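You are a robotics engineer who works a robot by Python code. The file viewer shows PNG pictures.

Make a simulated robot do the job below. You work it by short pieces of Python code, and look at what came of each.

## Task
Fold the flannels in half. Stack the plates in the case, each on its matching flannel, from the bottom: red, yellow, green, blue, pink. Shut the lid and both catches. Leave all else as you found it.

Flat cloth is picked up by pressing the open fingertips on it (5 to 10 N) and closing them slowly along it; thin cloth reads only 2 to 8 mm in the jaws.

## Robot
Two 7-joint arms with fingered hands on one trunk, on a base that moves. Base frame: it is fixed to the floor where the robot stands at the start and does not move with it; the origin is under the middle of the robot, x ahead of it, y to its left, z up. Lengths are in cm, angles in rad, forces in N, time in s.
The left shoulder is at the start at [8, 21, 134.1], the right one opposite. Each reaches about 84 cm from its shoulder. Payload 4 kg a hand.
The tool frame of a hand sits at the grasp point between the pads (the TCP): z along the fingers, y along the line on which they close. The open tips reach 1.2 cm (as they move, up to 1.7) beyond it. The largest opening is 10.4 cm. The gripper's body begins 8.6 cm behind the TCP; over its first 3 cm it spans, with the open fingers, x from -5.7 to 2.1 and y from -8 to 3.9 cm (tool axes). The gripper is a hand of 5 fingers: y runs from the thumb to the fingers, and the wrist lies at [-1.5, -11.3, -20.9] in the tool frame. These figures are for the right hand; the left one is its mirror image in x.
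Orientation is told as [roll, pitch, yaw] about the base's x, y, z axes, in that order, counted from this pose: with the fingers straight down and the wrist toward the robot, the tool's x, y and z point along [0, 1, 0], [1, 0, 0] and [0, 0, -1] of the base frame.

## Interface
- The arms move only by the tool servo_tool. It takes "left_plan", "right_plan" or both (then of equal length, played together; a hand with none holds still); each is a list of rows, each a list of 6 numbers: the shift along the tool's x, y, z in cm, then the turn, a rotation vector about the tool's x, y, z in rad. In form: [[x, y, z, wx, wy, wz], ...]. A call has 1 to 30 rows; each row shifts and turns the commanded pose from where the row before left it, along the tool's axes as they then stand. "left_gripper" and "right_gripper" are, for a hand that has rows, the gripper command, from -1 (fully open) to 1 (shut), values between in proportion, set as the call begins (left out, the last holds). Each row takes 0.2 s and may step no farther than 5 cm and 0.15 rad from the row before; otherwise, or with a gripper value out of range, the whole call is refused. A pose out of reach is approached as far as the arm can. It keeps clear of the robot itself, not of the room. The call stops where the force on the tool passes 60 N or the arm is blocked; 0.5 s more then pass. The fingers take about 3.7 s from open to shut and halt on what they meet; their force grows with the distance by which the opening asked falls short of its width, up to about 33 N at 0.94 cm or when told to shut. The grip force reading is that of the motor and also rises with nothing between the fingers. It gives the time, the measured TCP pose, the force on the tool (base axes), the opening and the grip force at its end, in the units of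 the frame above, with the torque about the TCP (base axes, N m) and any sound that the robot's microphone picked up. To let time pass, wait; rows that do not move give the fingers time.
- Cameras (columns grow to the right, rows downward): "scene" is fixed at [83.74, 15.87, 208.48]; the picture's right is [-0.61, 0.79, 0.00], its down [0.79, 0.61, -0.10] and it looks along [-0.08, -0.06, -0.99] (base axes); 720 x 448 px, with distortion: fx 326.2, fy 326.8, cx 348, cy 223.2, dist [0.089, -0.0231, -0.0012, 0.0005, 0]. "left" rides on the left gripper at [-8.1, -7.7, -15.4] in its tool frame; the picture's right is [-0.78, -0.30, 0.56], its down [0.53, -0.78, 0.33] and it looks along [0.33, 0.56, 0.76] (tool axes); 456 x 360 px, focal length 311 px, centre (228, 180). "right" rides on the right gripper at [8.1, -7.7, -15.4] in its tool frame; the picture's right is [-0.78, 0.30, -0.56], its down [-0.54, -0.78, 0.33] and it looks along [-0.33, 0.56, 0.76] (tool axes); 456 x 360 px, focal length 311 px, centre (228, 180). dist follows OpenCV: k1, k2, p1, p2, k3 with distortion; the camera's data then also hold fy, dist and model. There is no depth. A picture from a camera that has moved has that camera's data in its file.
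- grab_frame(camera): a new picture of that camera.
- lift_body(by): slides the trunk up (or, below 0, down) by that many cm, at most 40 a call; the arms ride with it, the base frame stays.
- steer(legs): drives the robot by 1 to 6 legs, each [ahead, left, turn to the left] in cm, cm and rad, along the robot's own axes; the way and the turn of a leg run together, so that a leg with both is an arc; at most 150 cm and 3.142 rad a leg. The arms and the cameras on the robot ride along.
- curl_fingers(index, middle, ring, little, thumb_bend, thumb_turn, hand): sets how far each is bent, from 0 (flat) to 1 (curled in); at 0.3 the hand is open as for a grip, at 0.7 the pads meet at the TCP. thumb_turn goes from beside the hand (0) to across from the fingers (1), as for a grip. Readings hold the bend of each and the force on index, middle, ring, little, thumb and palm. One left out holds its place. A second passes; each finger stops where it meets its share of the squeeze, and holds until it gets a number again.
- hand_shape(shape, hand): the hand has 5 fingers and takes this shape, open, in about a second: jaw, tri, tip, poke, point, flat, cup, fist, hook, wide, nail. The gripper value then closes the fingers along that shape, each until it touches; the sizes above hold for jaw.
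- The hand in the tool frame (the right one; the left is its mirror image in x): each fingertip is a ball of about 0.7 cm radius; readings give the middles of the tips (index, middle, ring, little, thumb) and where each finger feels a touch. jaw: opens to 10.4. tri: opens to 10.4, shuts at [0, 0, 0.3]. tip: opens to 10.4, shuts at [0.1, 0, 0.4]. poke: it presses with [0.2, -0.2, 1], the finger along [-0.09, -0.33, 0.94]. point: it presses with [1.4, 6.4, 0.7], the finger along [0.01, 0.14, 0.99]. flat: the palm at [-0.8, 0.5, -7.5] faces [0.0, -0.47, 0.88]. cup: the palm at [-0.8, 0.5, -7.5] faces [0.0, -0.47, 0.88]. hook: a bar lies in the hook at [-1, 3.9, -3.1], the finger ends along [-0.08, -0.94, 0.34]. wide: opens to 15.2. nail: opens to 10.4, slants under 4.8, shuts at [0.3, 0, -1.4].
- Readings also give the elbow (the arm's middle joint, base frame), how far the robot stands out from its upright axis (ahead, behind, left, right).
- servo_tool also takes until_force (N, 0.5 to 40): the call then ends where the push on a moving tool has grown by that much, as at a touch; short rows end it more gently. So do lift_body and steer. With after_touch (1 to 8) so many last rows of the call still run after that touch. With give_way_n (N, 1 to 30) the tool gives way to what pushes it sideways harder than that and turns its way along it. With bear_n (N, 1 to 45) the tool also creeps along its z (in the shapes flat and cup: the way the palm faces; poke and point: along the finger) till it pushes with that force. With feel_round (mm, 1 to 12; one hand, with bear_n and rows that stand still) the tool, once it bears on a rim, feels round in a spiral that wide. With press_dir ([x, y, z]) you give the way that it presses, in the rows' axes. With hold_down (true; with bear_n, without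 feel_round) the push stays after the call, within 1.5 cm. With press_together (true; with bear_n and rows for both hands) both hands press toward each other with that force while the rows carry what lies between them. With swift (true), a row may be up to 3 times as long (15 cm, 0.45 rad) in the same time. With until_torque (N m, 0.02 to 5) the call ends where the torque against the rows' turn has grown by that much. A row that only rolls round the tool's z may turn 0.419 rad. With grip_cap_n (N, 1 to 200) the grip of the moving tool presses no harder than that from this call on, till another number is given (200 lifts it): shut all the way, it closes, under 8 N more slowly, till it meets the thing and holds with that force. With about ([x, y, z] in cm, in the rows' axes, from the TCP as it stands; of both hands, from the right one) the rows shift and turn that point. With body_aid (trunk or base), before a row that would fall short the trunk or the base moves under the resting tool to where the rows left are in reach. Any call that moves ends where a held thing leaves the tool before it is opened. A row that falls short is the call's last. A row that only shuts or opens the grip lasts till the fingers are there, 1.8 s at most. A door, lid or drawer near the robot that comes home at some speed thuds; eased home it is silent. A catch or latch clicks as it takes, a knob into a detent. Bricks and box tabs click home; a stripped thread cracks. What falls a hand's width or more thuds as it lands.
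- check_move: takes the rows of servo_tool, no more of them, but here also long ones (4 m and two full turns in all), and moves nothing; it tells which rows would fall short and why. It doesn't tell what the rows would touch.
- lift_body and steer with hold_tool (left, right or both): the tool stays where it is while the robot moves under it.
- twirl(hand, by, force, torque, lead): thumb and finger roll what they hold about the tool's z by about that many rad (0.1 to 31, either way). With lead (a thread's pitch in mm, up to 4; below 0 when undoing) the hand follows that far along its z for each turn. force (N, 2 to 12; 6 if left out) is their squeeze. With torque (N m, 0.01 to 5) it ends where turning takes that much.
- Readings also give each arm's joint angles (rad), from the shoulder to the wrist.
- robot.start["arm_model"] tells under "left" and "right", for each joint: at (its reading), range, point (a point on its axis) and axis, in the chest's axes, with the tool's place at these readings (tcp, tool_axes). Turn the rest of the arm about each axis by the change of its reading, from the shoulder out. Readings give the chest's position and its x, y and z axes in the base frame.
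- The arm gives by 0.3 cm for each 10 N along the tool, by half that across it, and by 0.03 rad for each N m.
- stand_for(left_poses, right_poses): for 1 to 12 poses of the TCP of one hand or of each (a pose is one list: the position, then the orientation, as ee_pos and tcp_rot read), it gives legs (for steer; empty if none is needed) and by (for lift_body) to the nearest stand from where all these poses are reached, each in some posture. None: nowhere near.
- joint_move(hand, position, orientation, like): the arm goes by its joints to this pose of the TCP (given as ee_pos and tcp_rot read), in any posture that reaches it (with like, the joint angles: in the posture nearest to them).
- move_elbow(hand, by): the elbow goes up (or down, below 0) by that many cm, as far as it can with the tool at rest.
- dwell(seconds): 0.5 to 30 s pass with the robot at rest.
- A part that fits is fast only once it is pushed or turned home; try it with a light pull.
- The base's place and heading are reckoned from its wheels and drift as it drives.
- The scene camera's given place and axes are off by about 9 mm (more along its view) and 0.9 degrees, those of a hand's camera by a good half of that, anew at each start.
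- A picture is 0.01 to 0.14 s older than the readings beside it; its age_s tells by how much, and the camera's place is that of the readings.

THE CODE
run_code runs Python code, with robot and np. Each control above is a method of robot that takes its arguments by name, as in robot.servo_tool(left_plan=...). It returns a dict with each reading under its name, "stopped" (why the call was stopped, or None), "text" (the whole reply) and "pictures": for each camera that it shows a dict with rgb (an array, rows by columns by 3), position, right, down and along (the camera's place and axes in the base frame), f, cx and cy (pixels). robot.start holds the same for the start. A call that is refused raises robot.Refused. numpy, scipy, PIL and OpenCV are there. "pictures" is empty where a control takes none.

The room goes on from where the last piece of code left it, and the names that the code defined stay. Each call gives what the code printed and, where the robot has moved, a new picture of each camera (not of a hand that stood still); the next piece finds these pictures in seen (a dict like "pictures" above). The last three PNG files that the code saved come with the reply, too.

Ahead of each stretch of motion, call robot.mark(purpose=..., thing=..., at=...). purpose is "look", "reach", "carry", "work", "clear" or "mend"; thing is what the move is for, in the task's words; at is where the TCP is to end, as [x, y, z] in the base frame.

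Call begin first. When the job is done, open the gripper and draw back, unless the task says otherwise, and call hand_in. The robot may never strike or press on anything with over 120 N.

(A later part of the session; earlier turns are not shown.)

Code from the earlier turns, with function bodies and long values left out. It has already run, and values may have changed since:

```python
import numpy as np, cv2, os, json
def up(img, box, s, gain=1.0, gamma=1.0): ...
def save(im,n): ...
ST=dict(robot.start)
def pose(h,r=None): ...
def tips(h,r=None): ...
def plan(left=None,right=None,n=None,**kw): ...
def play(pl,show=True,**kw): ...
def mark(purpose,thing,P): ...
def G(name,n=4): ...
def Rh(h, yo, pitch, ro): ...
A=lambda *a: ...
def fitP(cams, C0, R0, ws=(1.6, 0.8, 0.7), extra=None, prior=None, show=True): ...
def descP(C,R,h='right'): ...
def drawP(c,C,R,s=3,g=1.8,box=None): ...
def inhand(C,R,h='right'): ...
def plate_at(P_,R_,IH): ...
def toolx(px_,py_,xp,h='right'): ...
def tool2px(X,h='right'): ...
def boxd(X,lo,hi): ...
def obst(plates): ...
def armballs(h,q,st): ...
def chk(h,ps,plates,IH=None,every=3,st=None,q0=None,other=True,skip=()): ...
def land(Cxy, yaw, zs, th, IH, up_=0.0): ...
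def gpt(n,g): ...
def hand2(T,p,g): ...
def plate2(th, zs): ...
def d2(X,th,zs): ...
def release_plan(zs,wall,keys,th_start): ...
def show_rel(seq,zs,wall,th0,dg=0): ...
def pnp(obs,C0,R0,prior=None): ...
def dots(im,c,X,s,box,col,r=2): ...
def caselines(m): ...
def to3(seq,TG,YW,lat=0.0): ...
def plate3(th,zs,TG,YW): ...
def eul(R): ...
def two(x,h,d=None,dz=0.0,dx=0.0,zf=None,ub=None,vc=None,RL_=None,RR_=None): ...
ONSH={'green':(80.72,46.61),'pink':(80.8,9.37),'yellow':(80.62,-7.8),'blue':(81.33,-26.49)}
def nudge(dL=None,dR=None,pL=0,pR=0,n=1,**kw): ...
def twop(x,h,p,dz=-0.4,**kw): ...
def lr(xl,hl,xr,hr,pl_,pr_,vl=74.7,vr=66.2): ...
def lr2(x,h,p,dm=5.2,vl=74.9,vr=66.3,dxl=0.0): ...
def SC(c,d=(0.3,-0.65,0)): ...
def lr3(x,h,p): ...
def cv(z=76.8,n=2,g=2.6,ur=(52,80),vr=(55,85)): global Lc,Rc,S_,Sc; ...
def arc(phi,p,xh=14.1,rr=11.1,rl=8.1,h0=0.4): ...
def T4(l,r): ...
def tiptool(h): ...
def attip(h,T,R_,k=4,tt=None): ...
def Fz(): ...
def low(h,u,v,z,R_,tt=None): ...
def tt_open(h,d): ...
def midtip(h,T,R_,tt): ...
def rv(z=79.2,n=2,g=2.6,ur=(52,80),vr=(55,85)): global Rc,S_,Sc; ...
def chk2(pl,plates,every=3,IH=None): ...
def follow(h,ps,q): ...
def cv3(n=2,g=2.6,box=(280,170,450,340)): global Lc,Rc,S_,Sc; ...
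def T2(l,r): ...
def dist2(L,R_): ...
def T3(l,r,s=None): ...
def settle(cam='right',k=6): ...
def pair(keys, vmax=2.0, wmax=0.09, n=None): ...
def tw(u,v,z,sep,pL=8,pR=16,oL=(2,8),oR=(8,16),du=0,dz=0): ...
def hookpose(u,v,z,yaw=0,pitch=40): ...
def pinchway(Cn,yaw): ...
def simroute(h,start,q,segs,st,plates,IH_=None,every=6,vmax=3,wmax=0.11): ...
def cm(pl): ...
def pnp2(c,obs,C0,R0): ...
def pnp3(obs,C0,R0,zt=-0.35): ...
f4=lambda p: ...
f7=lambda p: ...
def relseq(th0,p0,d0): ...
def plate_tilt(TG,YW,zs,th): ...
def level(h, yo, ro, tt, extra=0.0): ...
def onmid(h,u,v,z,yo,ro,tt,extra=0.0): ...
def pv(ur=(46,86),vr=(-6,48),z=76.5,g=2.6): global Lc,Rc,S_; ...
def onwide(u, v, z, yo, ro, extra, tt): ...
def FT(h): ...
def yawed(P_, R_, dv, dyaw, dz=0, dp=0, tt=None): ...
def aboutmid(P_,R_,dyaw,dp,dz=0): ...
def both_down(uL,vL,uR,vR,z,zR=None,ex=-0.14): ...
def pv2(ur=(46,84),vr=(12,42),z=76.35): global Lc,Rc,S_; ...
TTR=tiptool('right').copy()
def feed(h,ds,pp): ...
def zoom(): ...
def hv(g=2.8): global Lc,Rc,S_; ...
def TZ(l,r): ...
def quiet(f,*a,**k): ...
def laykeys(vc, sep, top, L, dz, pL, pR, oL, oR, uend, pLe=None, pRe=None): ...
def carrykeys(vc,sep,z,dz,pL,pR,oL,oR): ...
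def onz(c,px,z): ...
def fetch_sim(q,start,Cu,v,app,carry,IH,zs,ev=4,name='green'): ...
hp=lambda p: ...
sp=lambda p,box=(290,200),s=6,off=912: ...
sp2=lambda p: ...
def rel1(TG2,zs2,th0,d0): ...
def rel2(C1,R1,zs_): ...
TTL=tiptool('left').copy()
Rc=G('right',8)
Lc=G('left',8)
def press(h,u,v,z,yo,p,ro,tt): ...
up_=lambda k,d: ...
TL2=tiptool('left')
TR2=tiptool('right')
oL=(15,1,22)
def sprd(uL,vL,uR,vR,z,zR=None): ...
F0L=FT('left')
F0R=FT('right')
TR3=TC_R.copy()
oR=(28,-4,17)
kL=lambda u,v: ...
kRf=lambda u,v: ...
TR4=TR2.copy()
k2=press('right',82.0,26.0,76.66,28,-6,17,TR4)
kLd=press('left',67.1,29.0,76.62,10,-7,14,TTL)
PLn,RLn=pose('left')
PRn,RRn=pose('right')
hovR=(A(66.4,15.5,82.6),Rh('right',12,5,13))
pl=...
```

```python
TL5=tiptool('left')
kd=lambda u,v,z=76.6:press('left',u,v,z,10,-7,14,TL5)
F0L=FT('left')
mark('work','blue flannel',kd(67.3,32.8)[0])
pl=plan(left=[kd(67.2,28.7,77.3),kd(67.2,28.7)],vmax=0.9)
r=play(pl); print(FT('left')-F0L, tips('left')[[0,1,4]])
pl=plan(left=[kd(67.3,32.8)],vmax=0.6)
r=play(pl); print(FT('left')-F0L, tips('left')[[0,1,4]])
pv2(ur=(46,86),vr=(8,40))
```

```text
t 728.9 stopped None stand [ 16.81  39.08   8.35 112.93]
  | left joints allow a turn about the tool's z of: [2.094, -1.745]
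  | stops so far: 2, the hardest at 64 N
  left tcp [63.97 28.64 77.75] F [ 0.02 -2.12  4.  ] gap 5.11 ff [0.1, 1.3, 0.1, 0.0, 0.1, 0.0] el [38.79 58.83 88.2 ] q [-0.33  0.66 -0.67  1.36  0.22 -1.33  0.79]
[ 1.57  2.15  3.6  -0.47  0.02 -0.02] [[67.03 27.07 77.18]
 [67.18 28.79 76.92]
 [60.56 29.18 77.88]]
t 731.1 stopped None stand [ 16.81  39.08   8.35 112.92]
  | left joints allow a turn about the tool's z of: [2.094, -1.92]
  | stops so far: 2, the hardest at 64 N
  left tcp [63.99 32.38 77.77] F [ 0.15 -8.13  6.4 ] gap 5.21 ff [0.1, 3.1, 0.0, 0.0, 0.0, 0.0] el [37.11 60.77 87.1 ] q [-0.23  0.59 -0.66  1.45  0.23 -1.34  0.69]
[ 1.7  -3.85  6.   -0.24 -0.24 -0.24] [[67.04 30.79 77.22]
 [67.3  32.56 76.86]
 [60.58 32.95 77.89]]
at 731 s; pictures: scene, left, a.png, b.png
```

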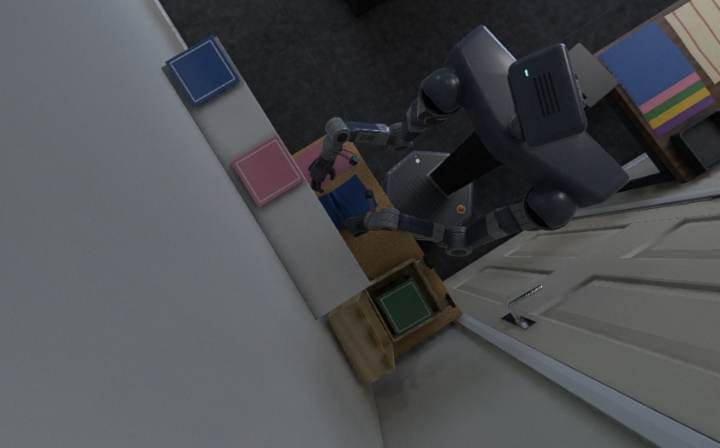

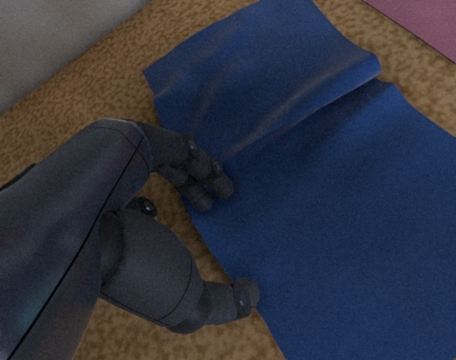

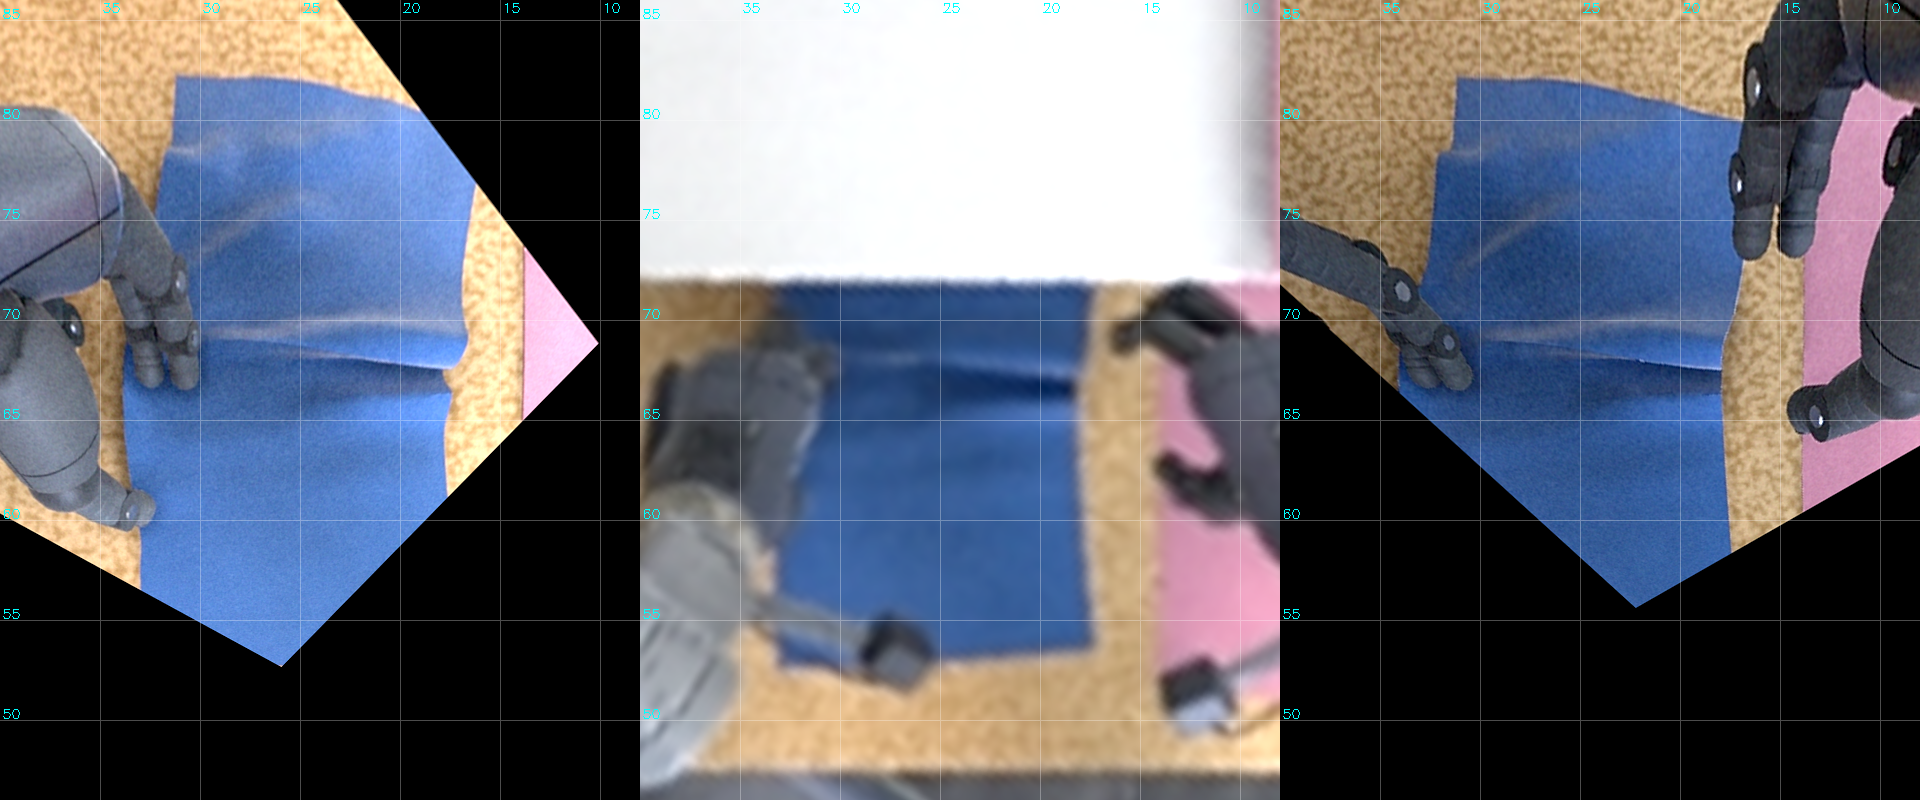

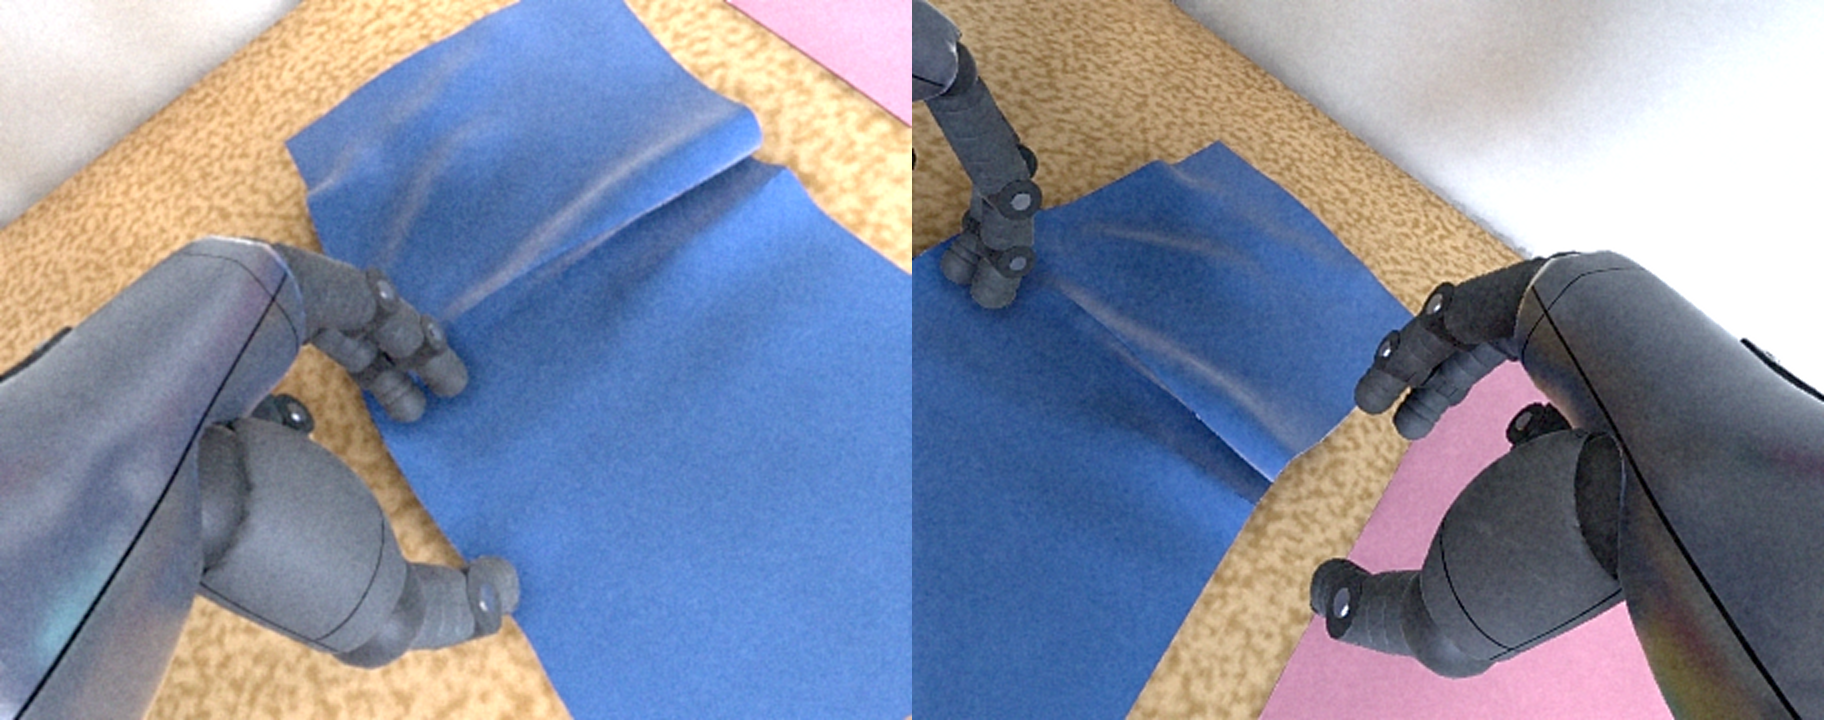

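```python
a=up(Lc['rgb'],(320,20,440,130),8,3.0,0.75); b=up(Rc['rgb'],(140,180,260,290),8,3.0,0.75)
save(np.hstack([a,b]),'a.png')
print(T2((755,115),(1292,458)),T2((782,167),(1256,503)))
print(Lc['position'],Rc['position'])
```

```text
(array([67.73, 17.85, 78.23]), [array([-1.2, -1.6]), array([-0.9,  1.4])]) (array([66.08, 17.97, 77.1 ]), [array([-0., -0.]), array([-0.,  0.])])
[63.74  8.1  95.71] [59.05 -1.82 99.25]
at 731 s; pictures: a.png
```

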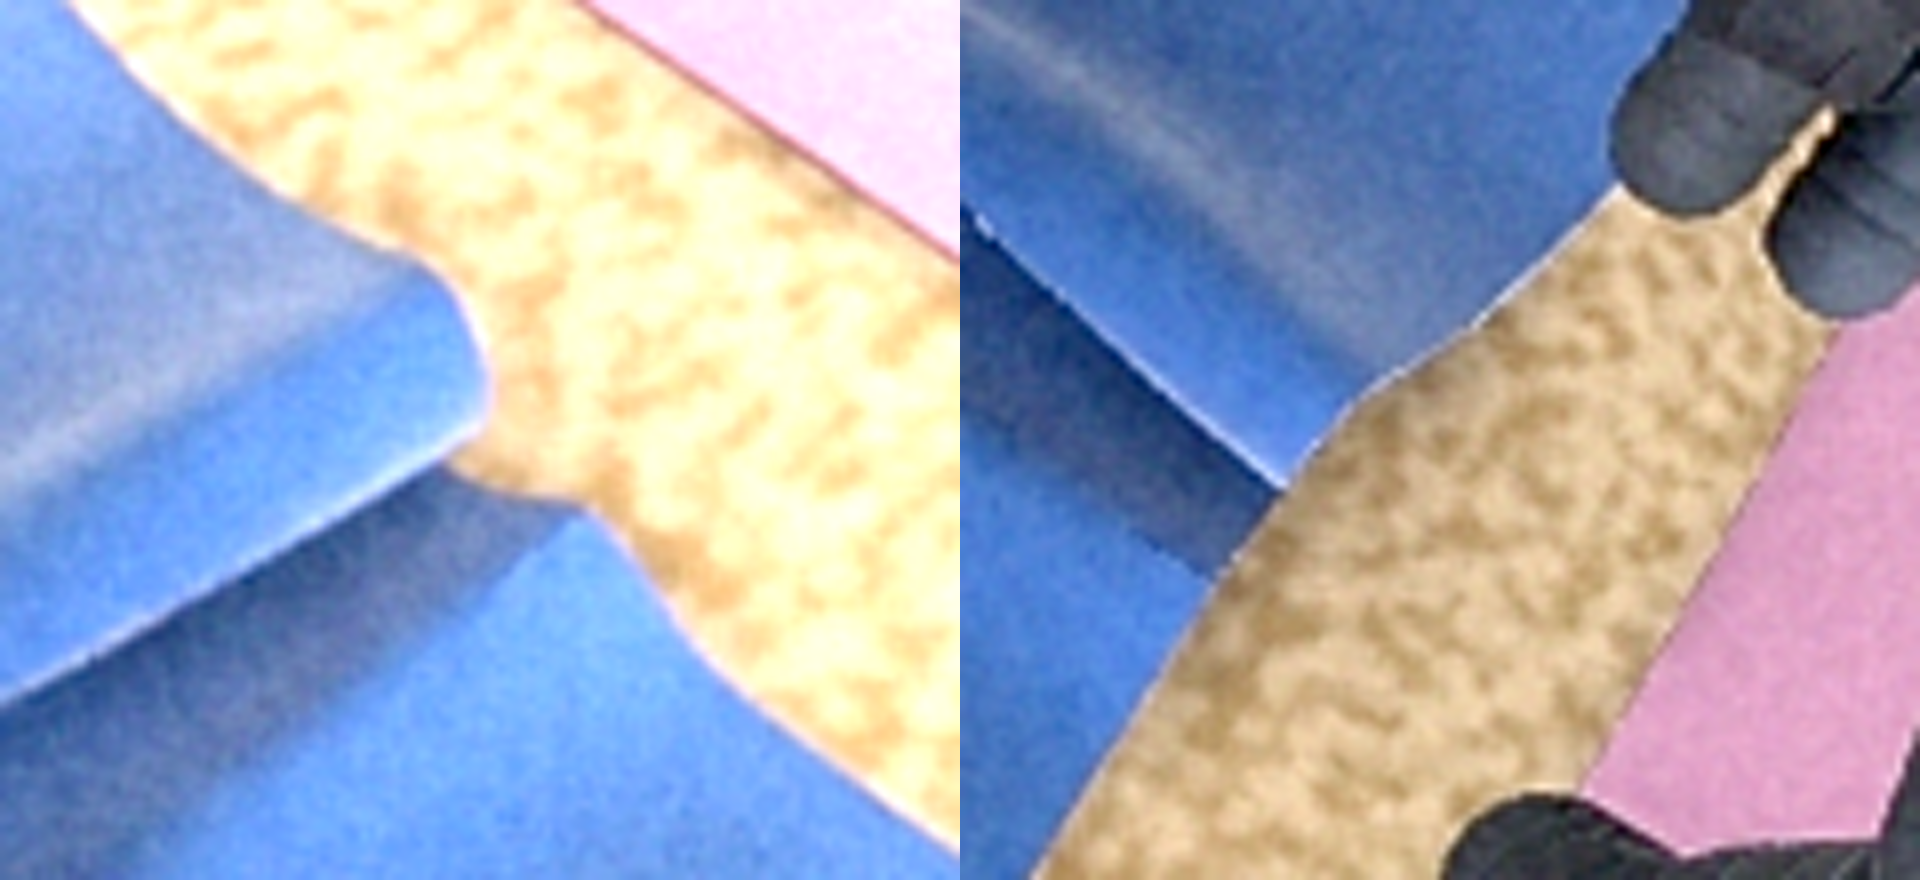

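```python
TR6=TTR.copy(); TR6[[0,1],1]-=0.55; TR6[4,1]+=0.7
tg=onmid('right',67.25,19.9,77.5,7,14,TR6,-0.62)
print(tg[0],eul(tg[1]),np.round(tg[0]+TR6@tg[1].T,2).tolist(),dist2(pose('left'),tg))
pl=plan(right=[up_(tg,(0,-0.8,2.6)),up_(tg,(0,0,0.9))],vmax=1.3)
print(cm(pl)[0]); chk2(pl,ONSH,3)
mark('reach','blue flannel',tg[0])
r=play(pl,right_gripper=0.3)
print(tips('right')[[0,1,4]])
pv2(ur=(50,84),vr=(10,38))
```

```text
[67.25 19.84 78.19] [ 7  2 14] [[69.51, 21.09, 77.93], [69.89, 19.49, 77.5], [67.17, 16.05, 82.93], [67.26, 14.77, 83.45], [64.8, 19.51, 78.12]] (np.float64(2.6209184698152317), np.float64(45.69952360960215))
every row is in reach
 0  r [66.5 15.9 82.6] q[ 0.7  0.3 -0.2  1.9  0.6 -1.6 -0.3] 5.0 table#11 | apart 7.5
 3  r [67.2 18.6 81.2] q[ 0.7  0.3 -0.3  1.8  0.5 -1.6 -0.1] 3.5 table#8 | apart 4.2
 6  r [67.3 19.8 79.1] q[ 0.6  0.3 -0.3  1.8  0.4 -1.5 -0.1] 1.3 table#8 | apart 2.7
t 732.7 stopped None stand [ 16.81  39.08   8.35 112.93]
  | right joints allow a turn about the tool's z of: [1.396, -3.142]
  | stops so far: 2, the hardest at 64 N
  right tcp [67.18 19.85 79.07] F [-0.28 -0.1  -0.3 ] gap 3.48 ff [0.0, 0.0, 0.0, 0.0, 0.0, 0.0] el [32.38 16.24 83.4 ] q [ 0.62  0.25 -0.28  1.84  0.43 -1.52 -0.13]
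[[69.5  21.1  78.77]
 [69.76 19.42 78.38]
 [64.56 19.56 78.91]]
at 733 s; pictures: scene, right, a.png, b.png
```

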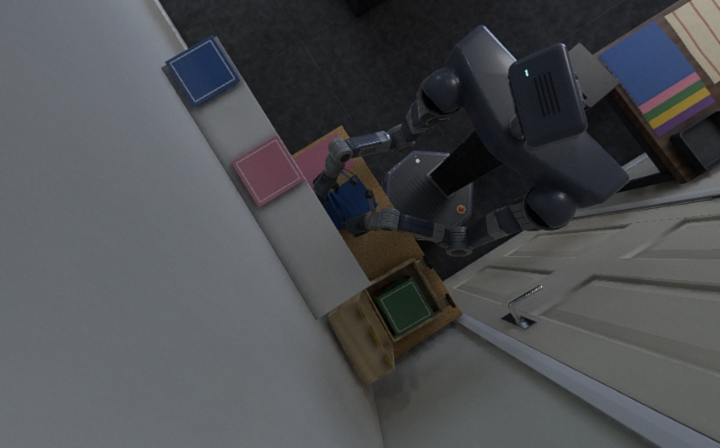

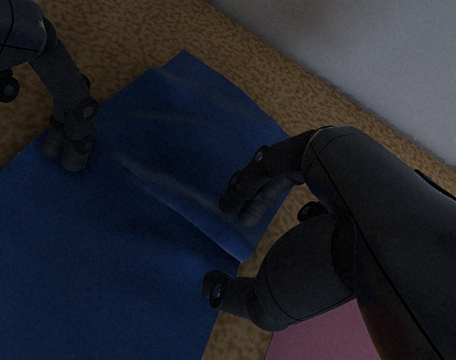

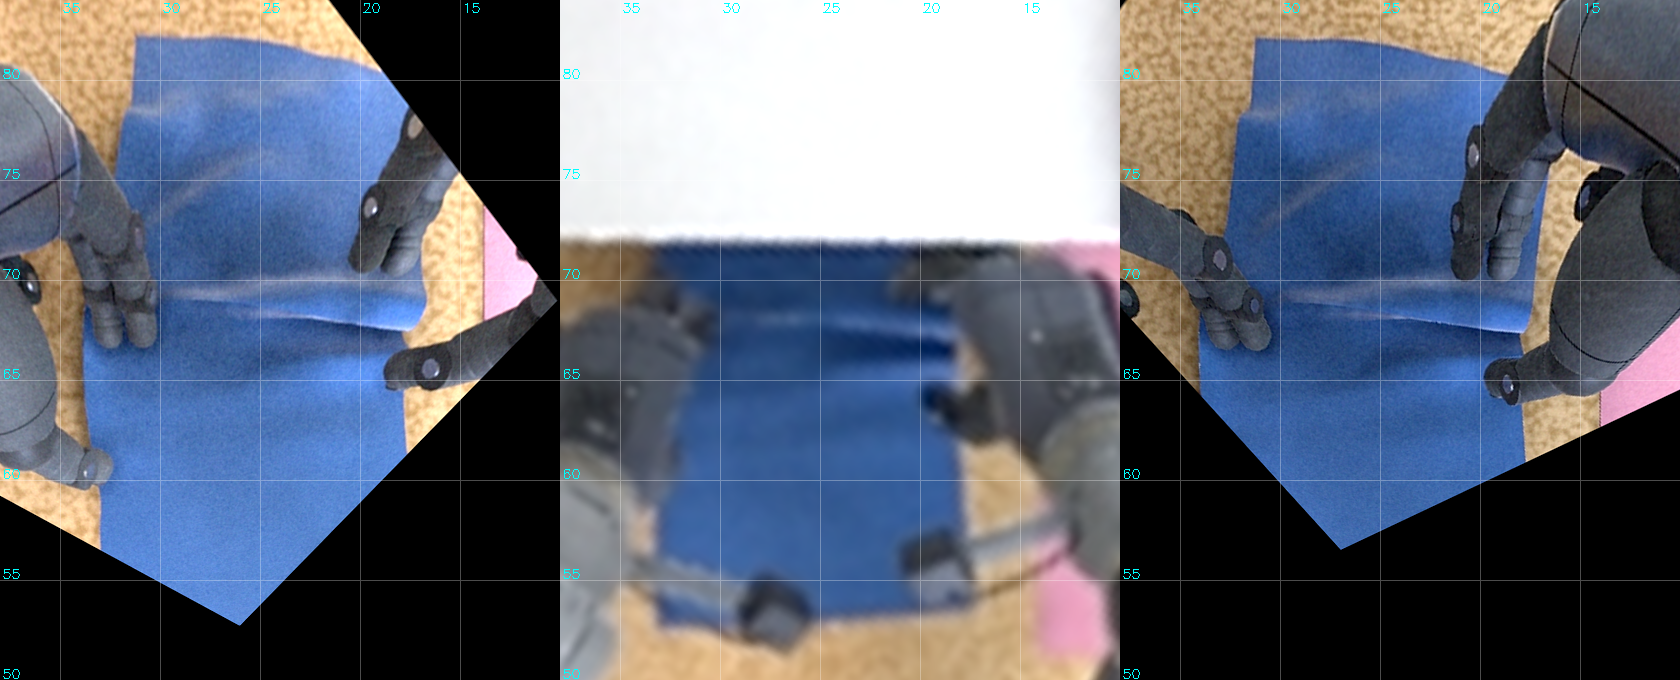

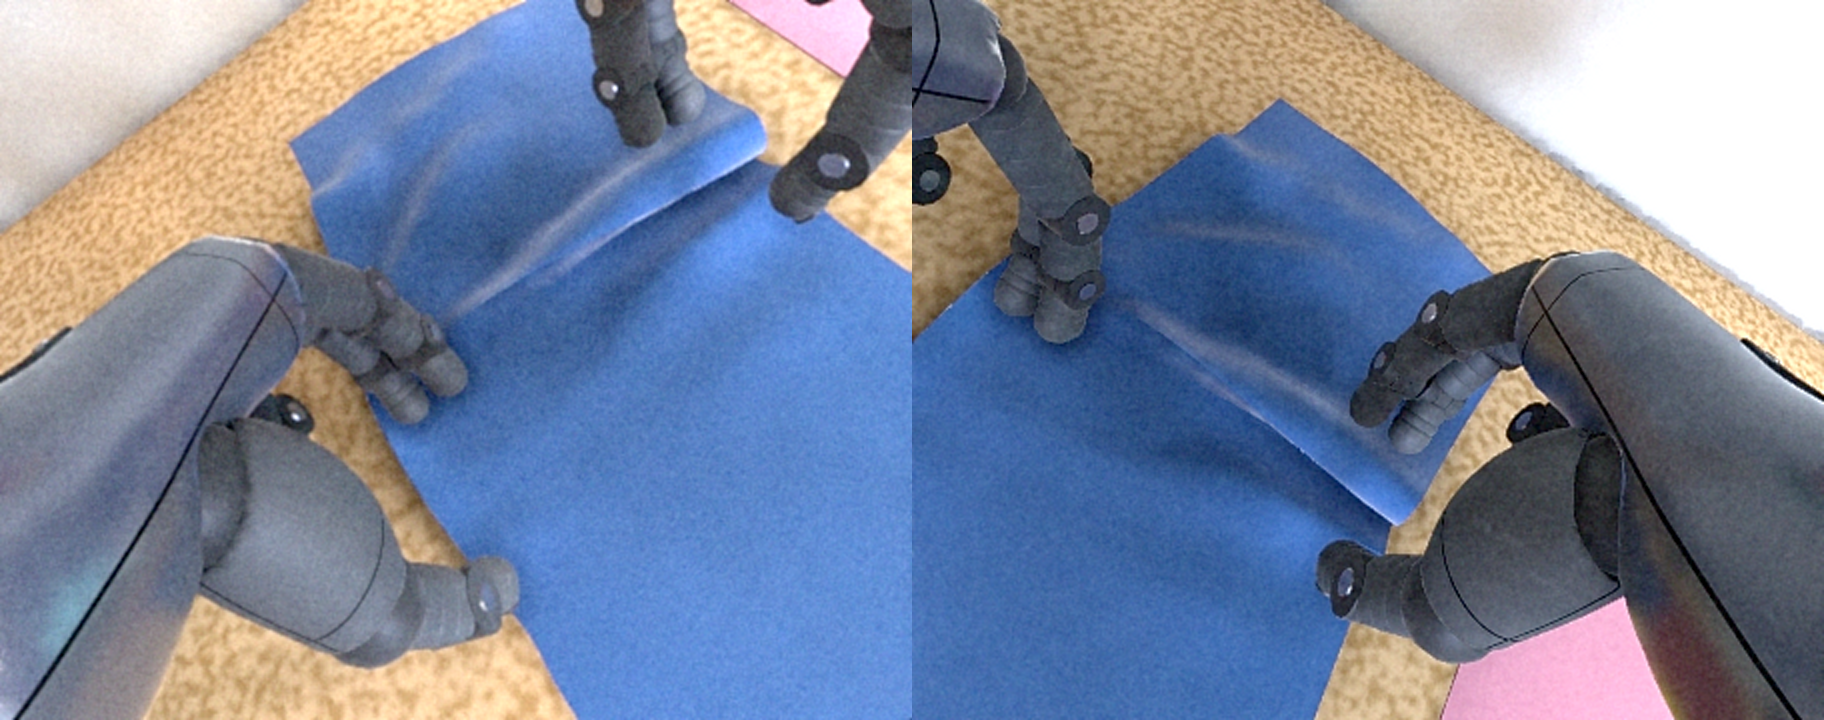

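```python
TR6=tiptool('right')
tg=onmid('right',67.35,19.9,77.45,7,14,TR6,0.58)
print(tg[0],eul(tg[1]),np.round(tg[0]+TR6@tg[1].T,2).tolist(),dist2(pose('left'),tg))
F0R=FT('right')
pl=plan(right=[up_(tg,(0,0,0.6)),tg],vmax=0.7,wmax=0.1)
r=play(pl); print(FT('right')-F0R,tips('right')[[0,1,4]])
pv2(ur=(50,84),vr=(10,38))
```

```text
[67.36 19.83 77.59] [  7 -10  14] [[69.7, 21.06, 77.83], [70.03, 19.4, 77.45], [66.3, 15.94, 82.18], [66.36, 14.64, 82.38], [64.83, 19.57, 76.87]] (np.float64(3.4044829173091173), np.float64(45.732865860099075))
t 734.1 stopped None stand [ 16.81  39.08   8.35 112.93]
  | right joints allow a turn about the tool's z of: [1.745, -3.316]
  | stops so far: 2, the hardest at 64 N
  right tcp [67.4  19.76 77.76] F [-1.14 -0.09  4.  ] gap 3.48 ff [0.1, 0.0, 0.0, 0.0, 0.3, 0.0] el [27.19 19.02 82.9 ] q [ 0.66  0.05 -0.24  1.89  0.52 -1.24 -0.32]
[-0.85  0.01  4.3  -0.26  0.26 -0.02] [[69.74 20.97 78.  ]
 [70.06 19.31 77.62]
 [64.86 19.52 77.04]]
at 734 s; pictures: scene, right, a.png, b.png
```

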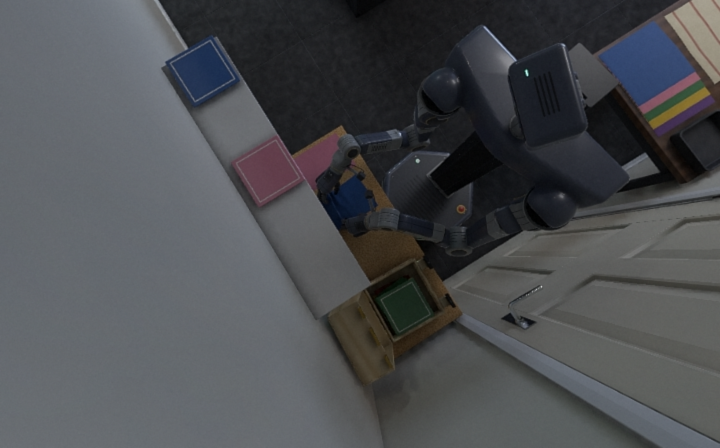

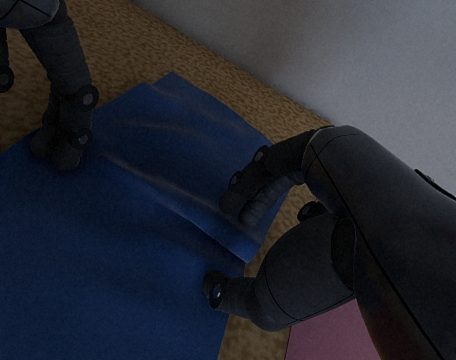

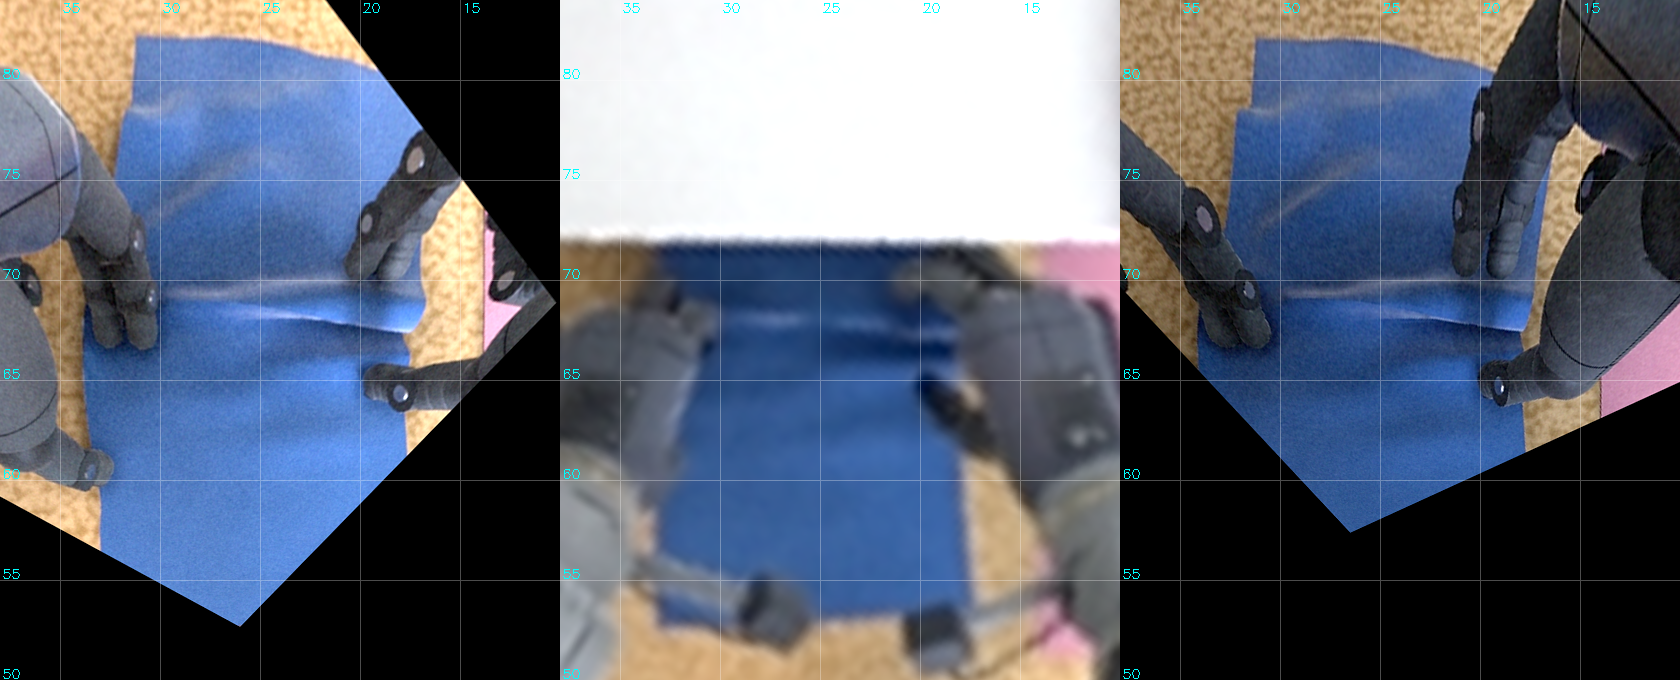

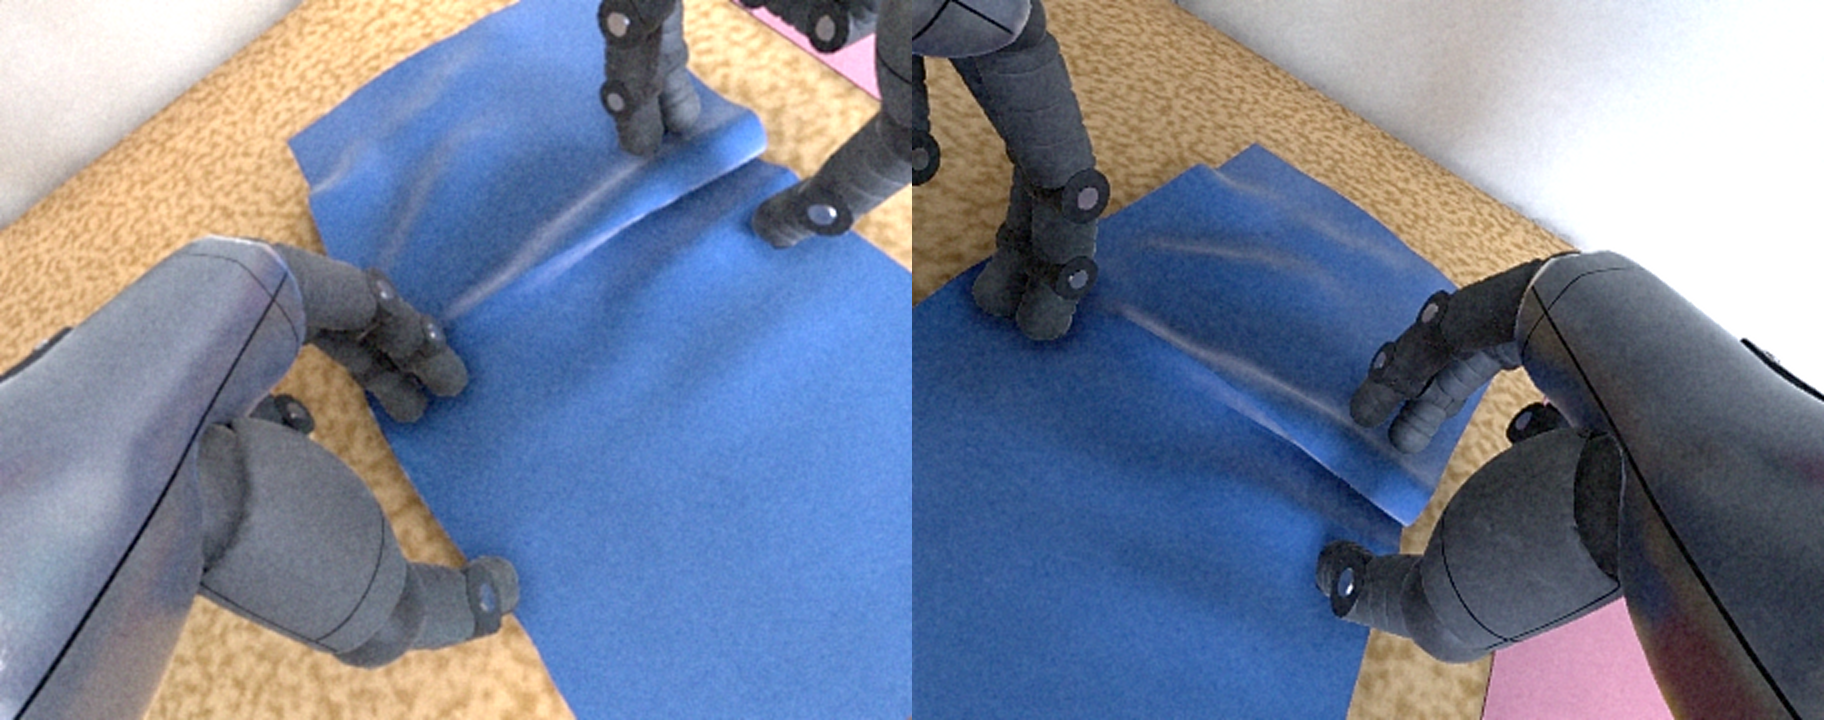

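```python
mark('work','blue flannel',tg[0]+A(0.8,0,0))
pl={'right':[(tg[0]+A(du,0.1*du,dz),tg[1]) for du,dz in ((0.25,-0.03),(0.55,-0.07),(0.8,-0.1),(0.85,-0.1))]}
r=play(pl,right_gripper=0.65,grip_cap_n=14); print(FT('right')-F0R,tips('right')[[0,1,4]])
Rc=G('right',3);Lc=G('left',3)
save(np.hstack([up(Lc['rgb'],(280,10,440,160),6,3.0,0.75),up(Rc['rgb'],(140,170,300,320),6,3.0,0.75)]),'a.png')
```

```text
t 735.4 stopped None stand [ 16.82  39.08   8.35 112.92]
  | right joints allow a turn about the tool's z of: [1.745, -3.316]
  | stops so far: 2, the hardest at 64 N
  right tcp [68.22 19.94 77.3 ] F [1.36 1.23 0.6 ] gap 1.79 ff [0.1, 0.0, 0.1, 0.0, 0.0, 0.0] el [27.83 18.73 82.9 ] q [ 0.65  0.07 -0.24  1.85  0.51 -1.23 -0.32]
[ 1.65  1.33  0.9  -0.15  0.24 -0.01] [[69.24 20.97 77.45]
 [69.42 19.18 77.17]
 [67.76 20.03 77.39]]
at 735 s; pictures: scene, right, a.png
```

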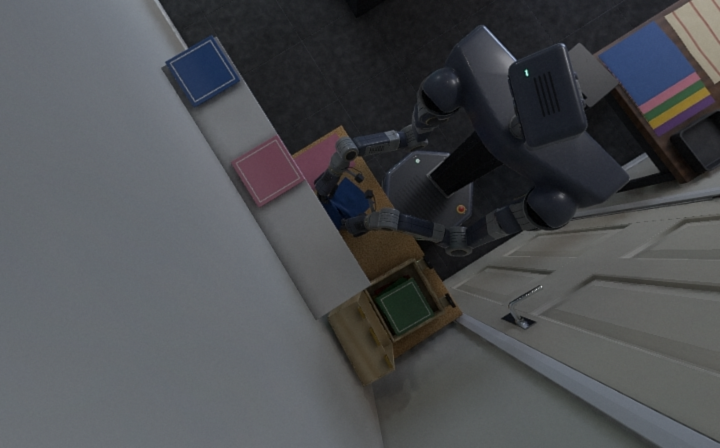

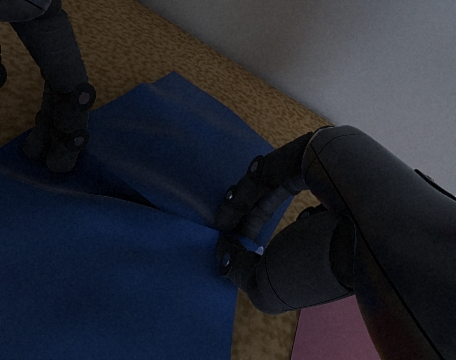

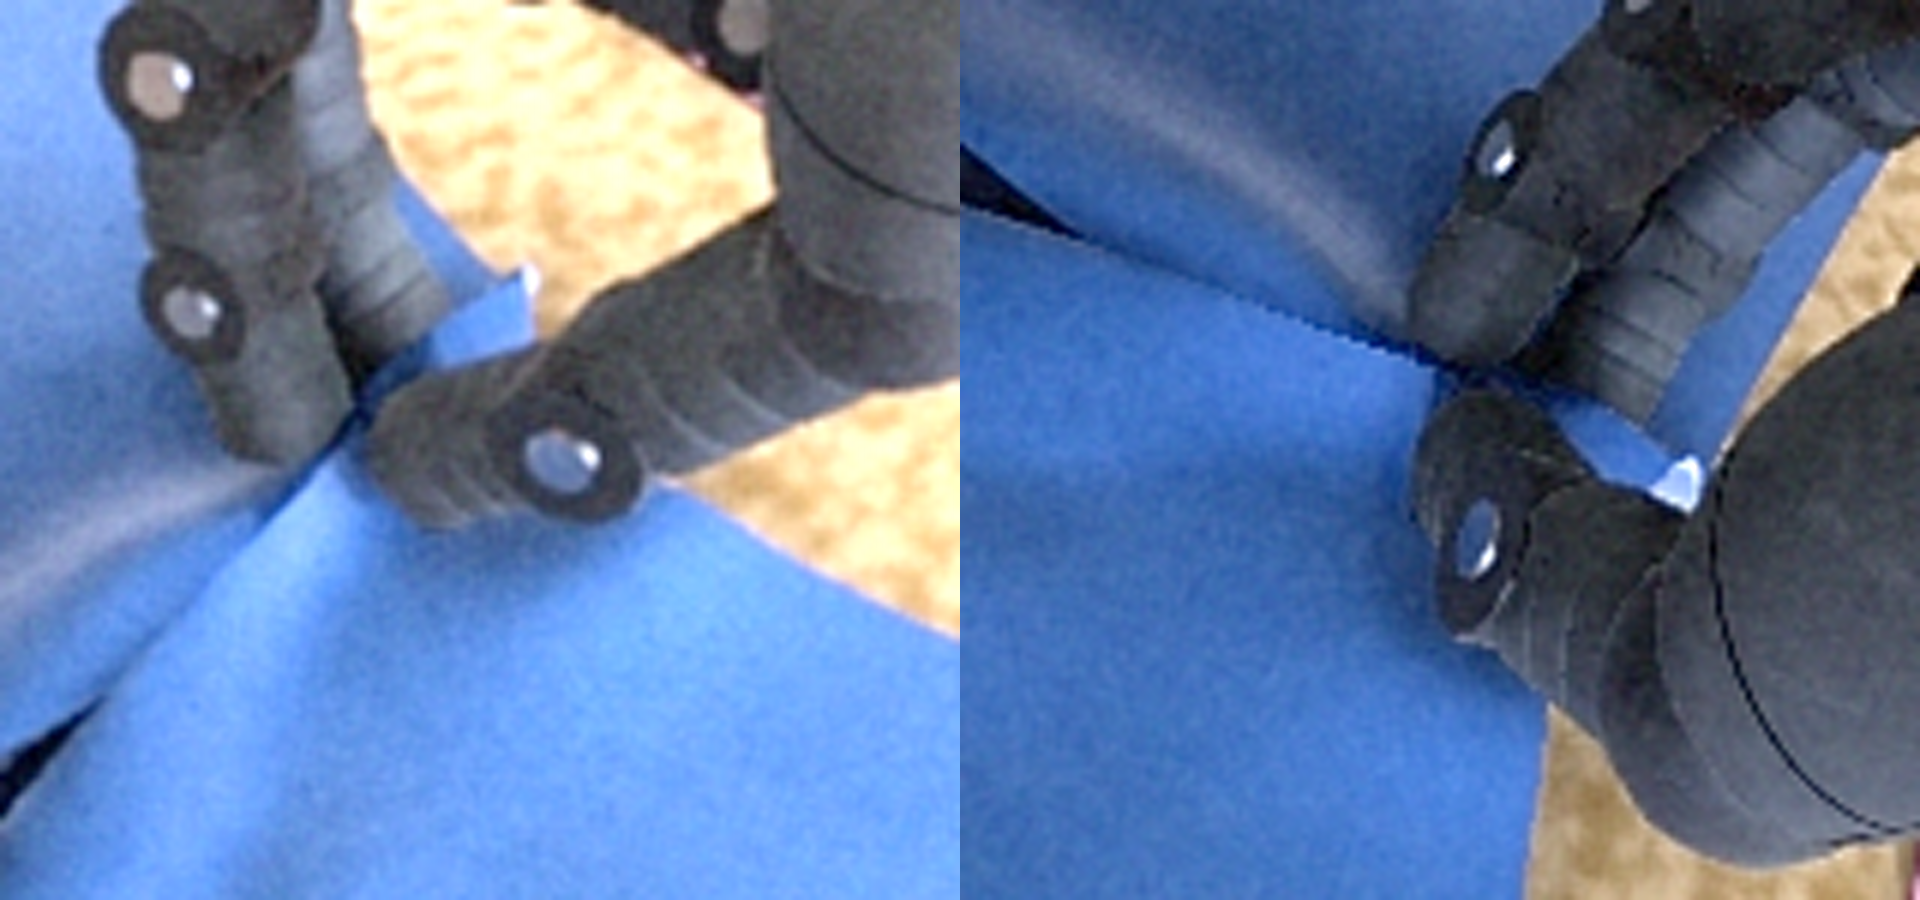

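```python
PR0,RR0=pose('right')
r=play({'right':[(PR0+A(0,0,0.0),RR0)]*3},right_gripper=1.0,grip_cap_n=14); print(FT('right')-F0R,tips('right')[[0,1,4]],ST['right_grip_force'] if 'right_grip_force' in ST else '')
pv2(ur=(50,84),vr=(10,38))
```

```text
t 736.6 stopped None stand [ 16.81  39.08   8.35 112.92]
  | right joints allow a turn about the tool's z of: [1.745, -3.316]
  | stops so far: 2, the hardest at 64 N
  right tcp [68.24 19.88 77.39] F [1.85 0.77 1.5 ] gap 0.91 ff [0.0, 0.1, 0.1, 0.0, 0.0, 0.0] el [27.87 18.64 82.9 ] q [ 0.65  0.07 -0.24  1.85  0.51 -1.23 -0.32]
[ 2.13  0.87  1.8  -0.18  0.22 -0.02] [[69.13 20.92 77.49]
 [69.23 19.33 77.19]
 [67.59 19.93 77.26]]
at 737 s; pictures: scene, right, a.png, b.png
```

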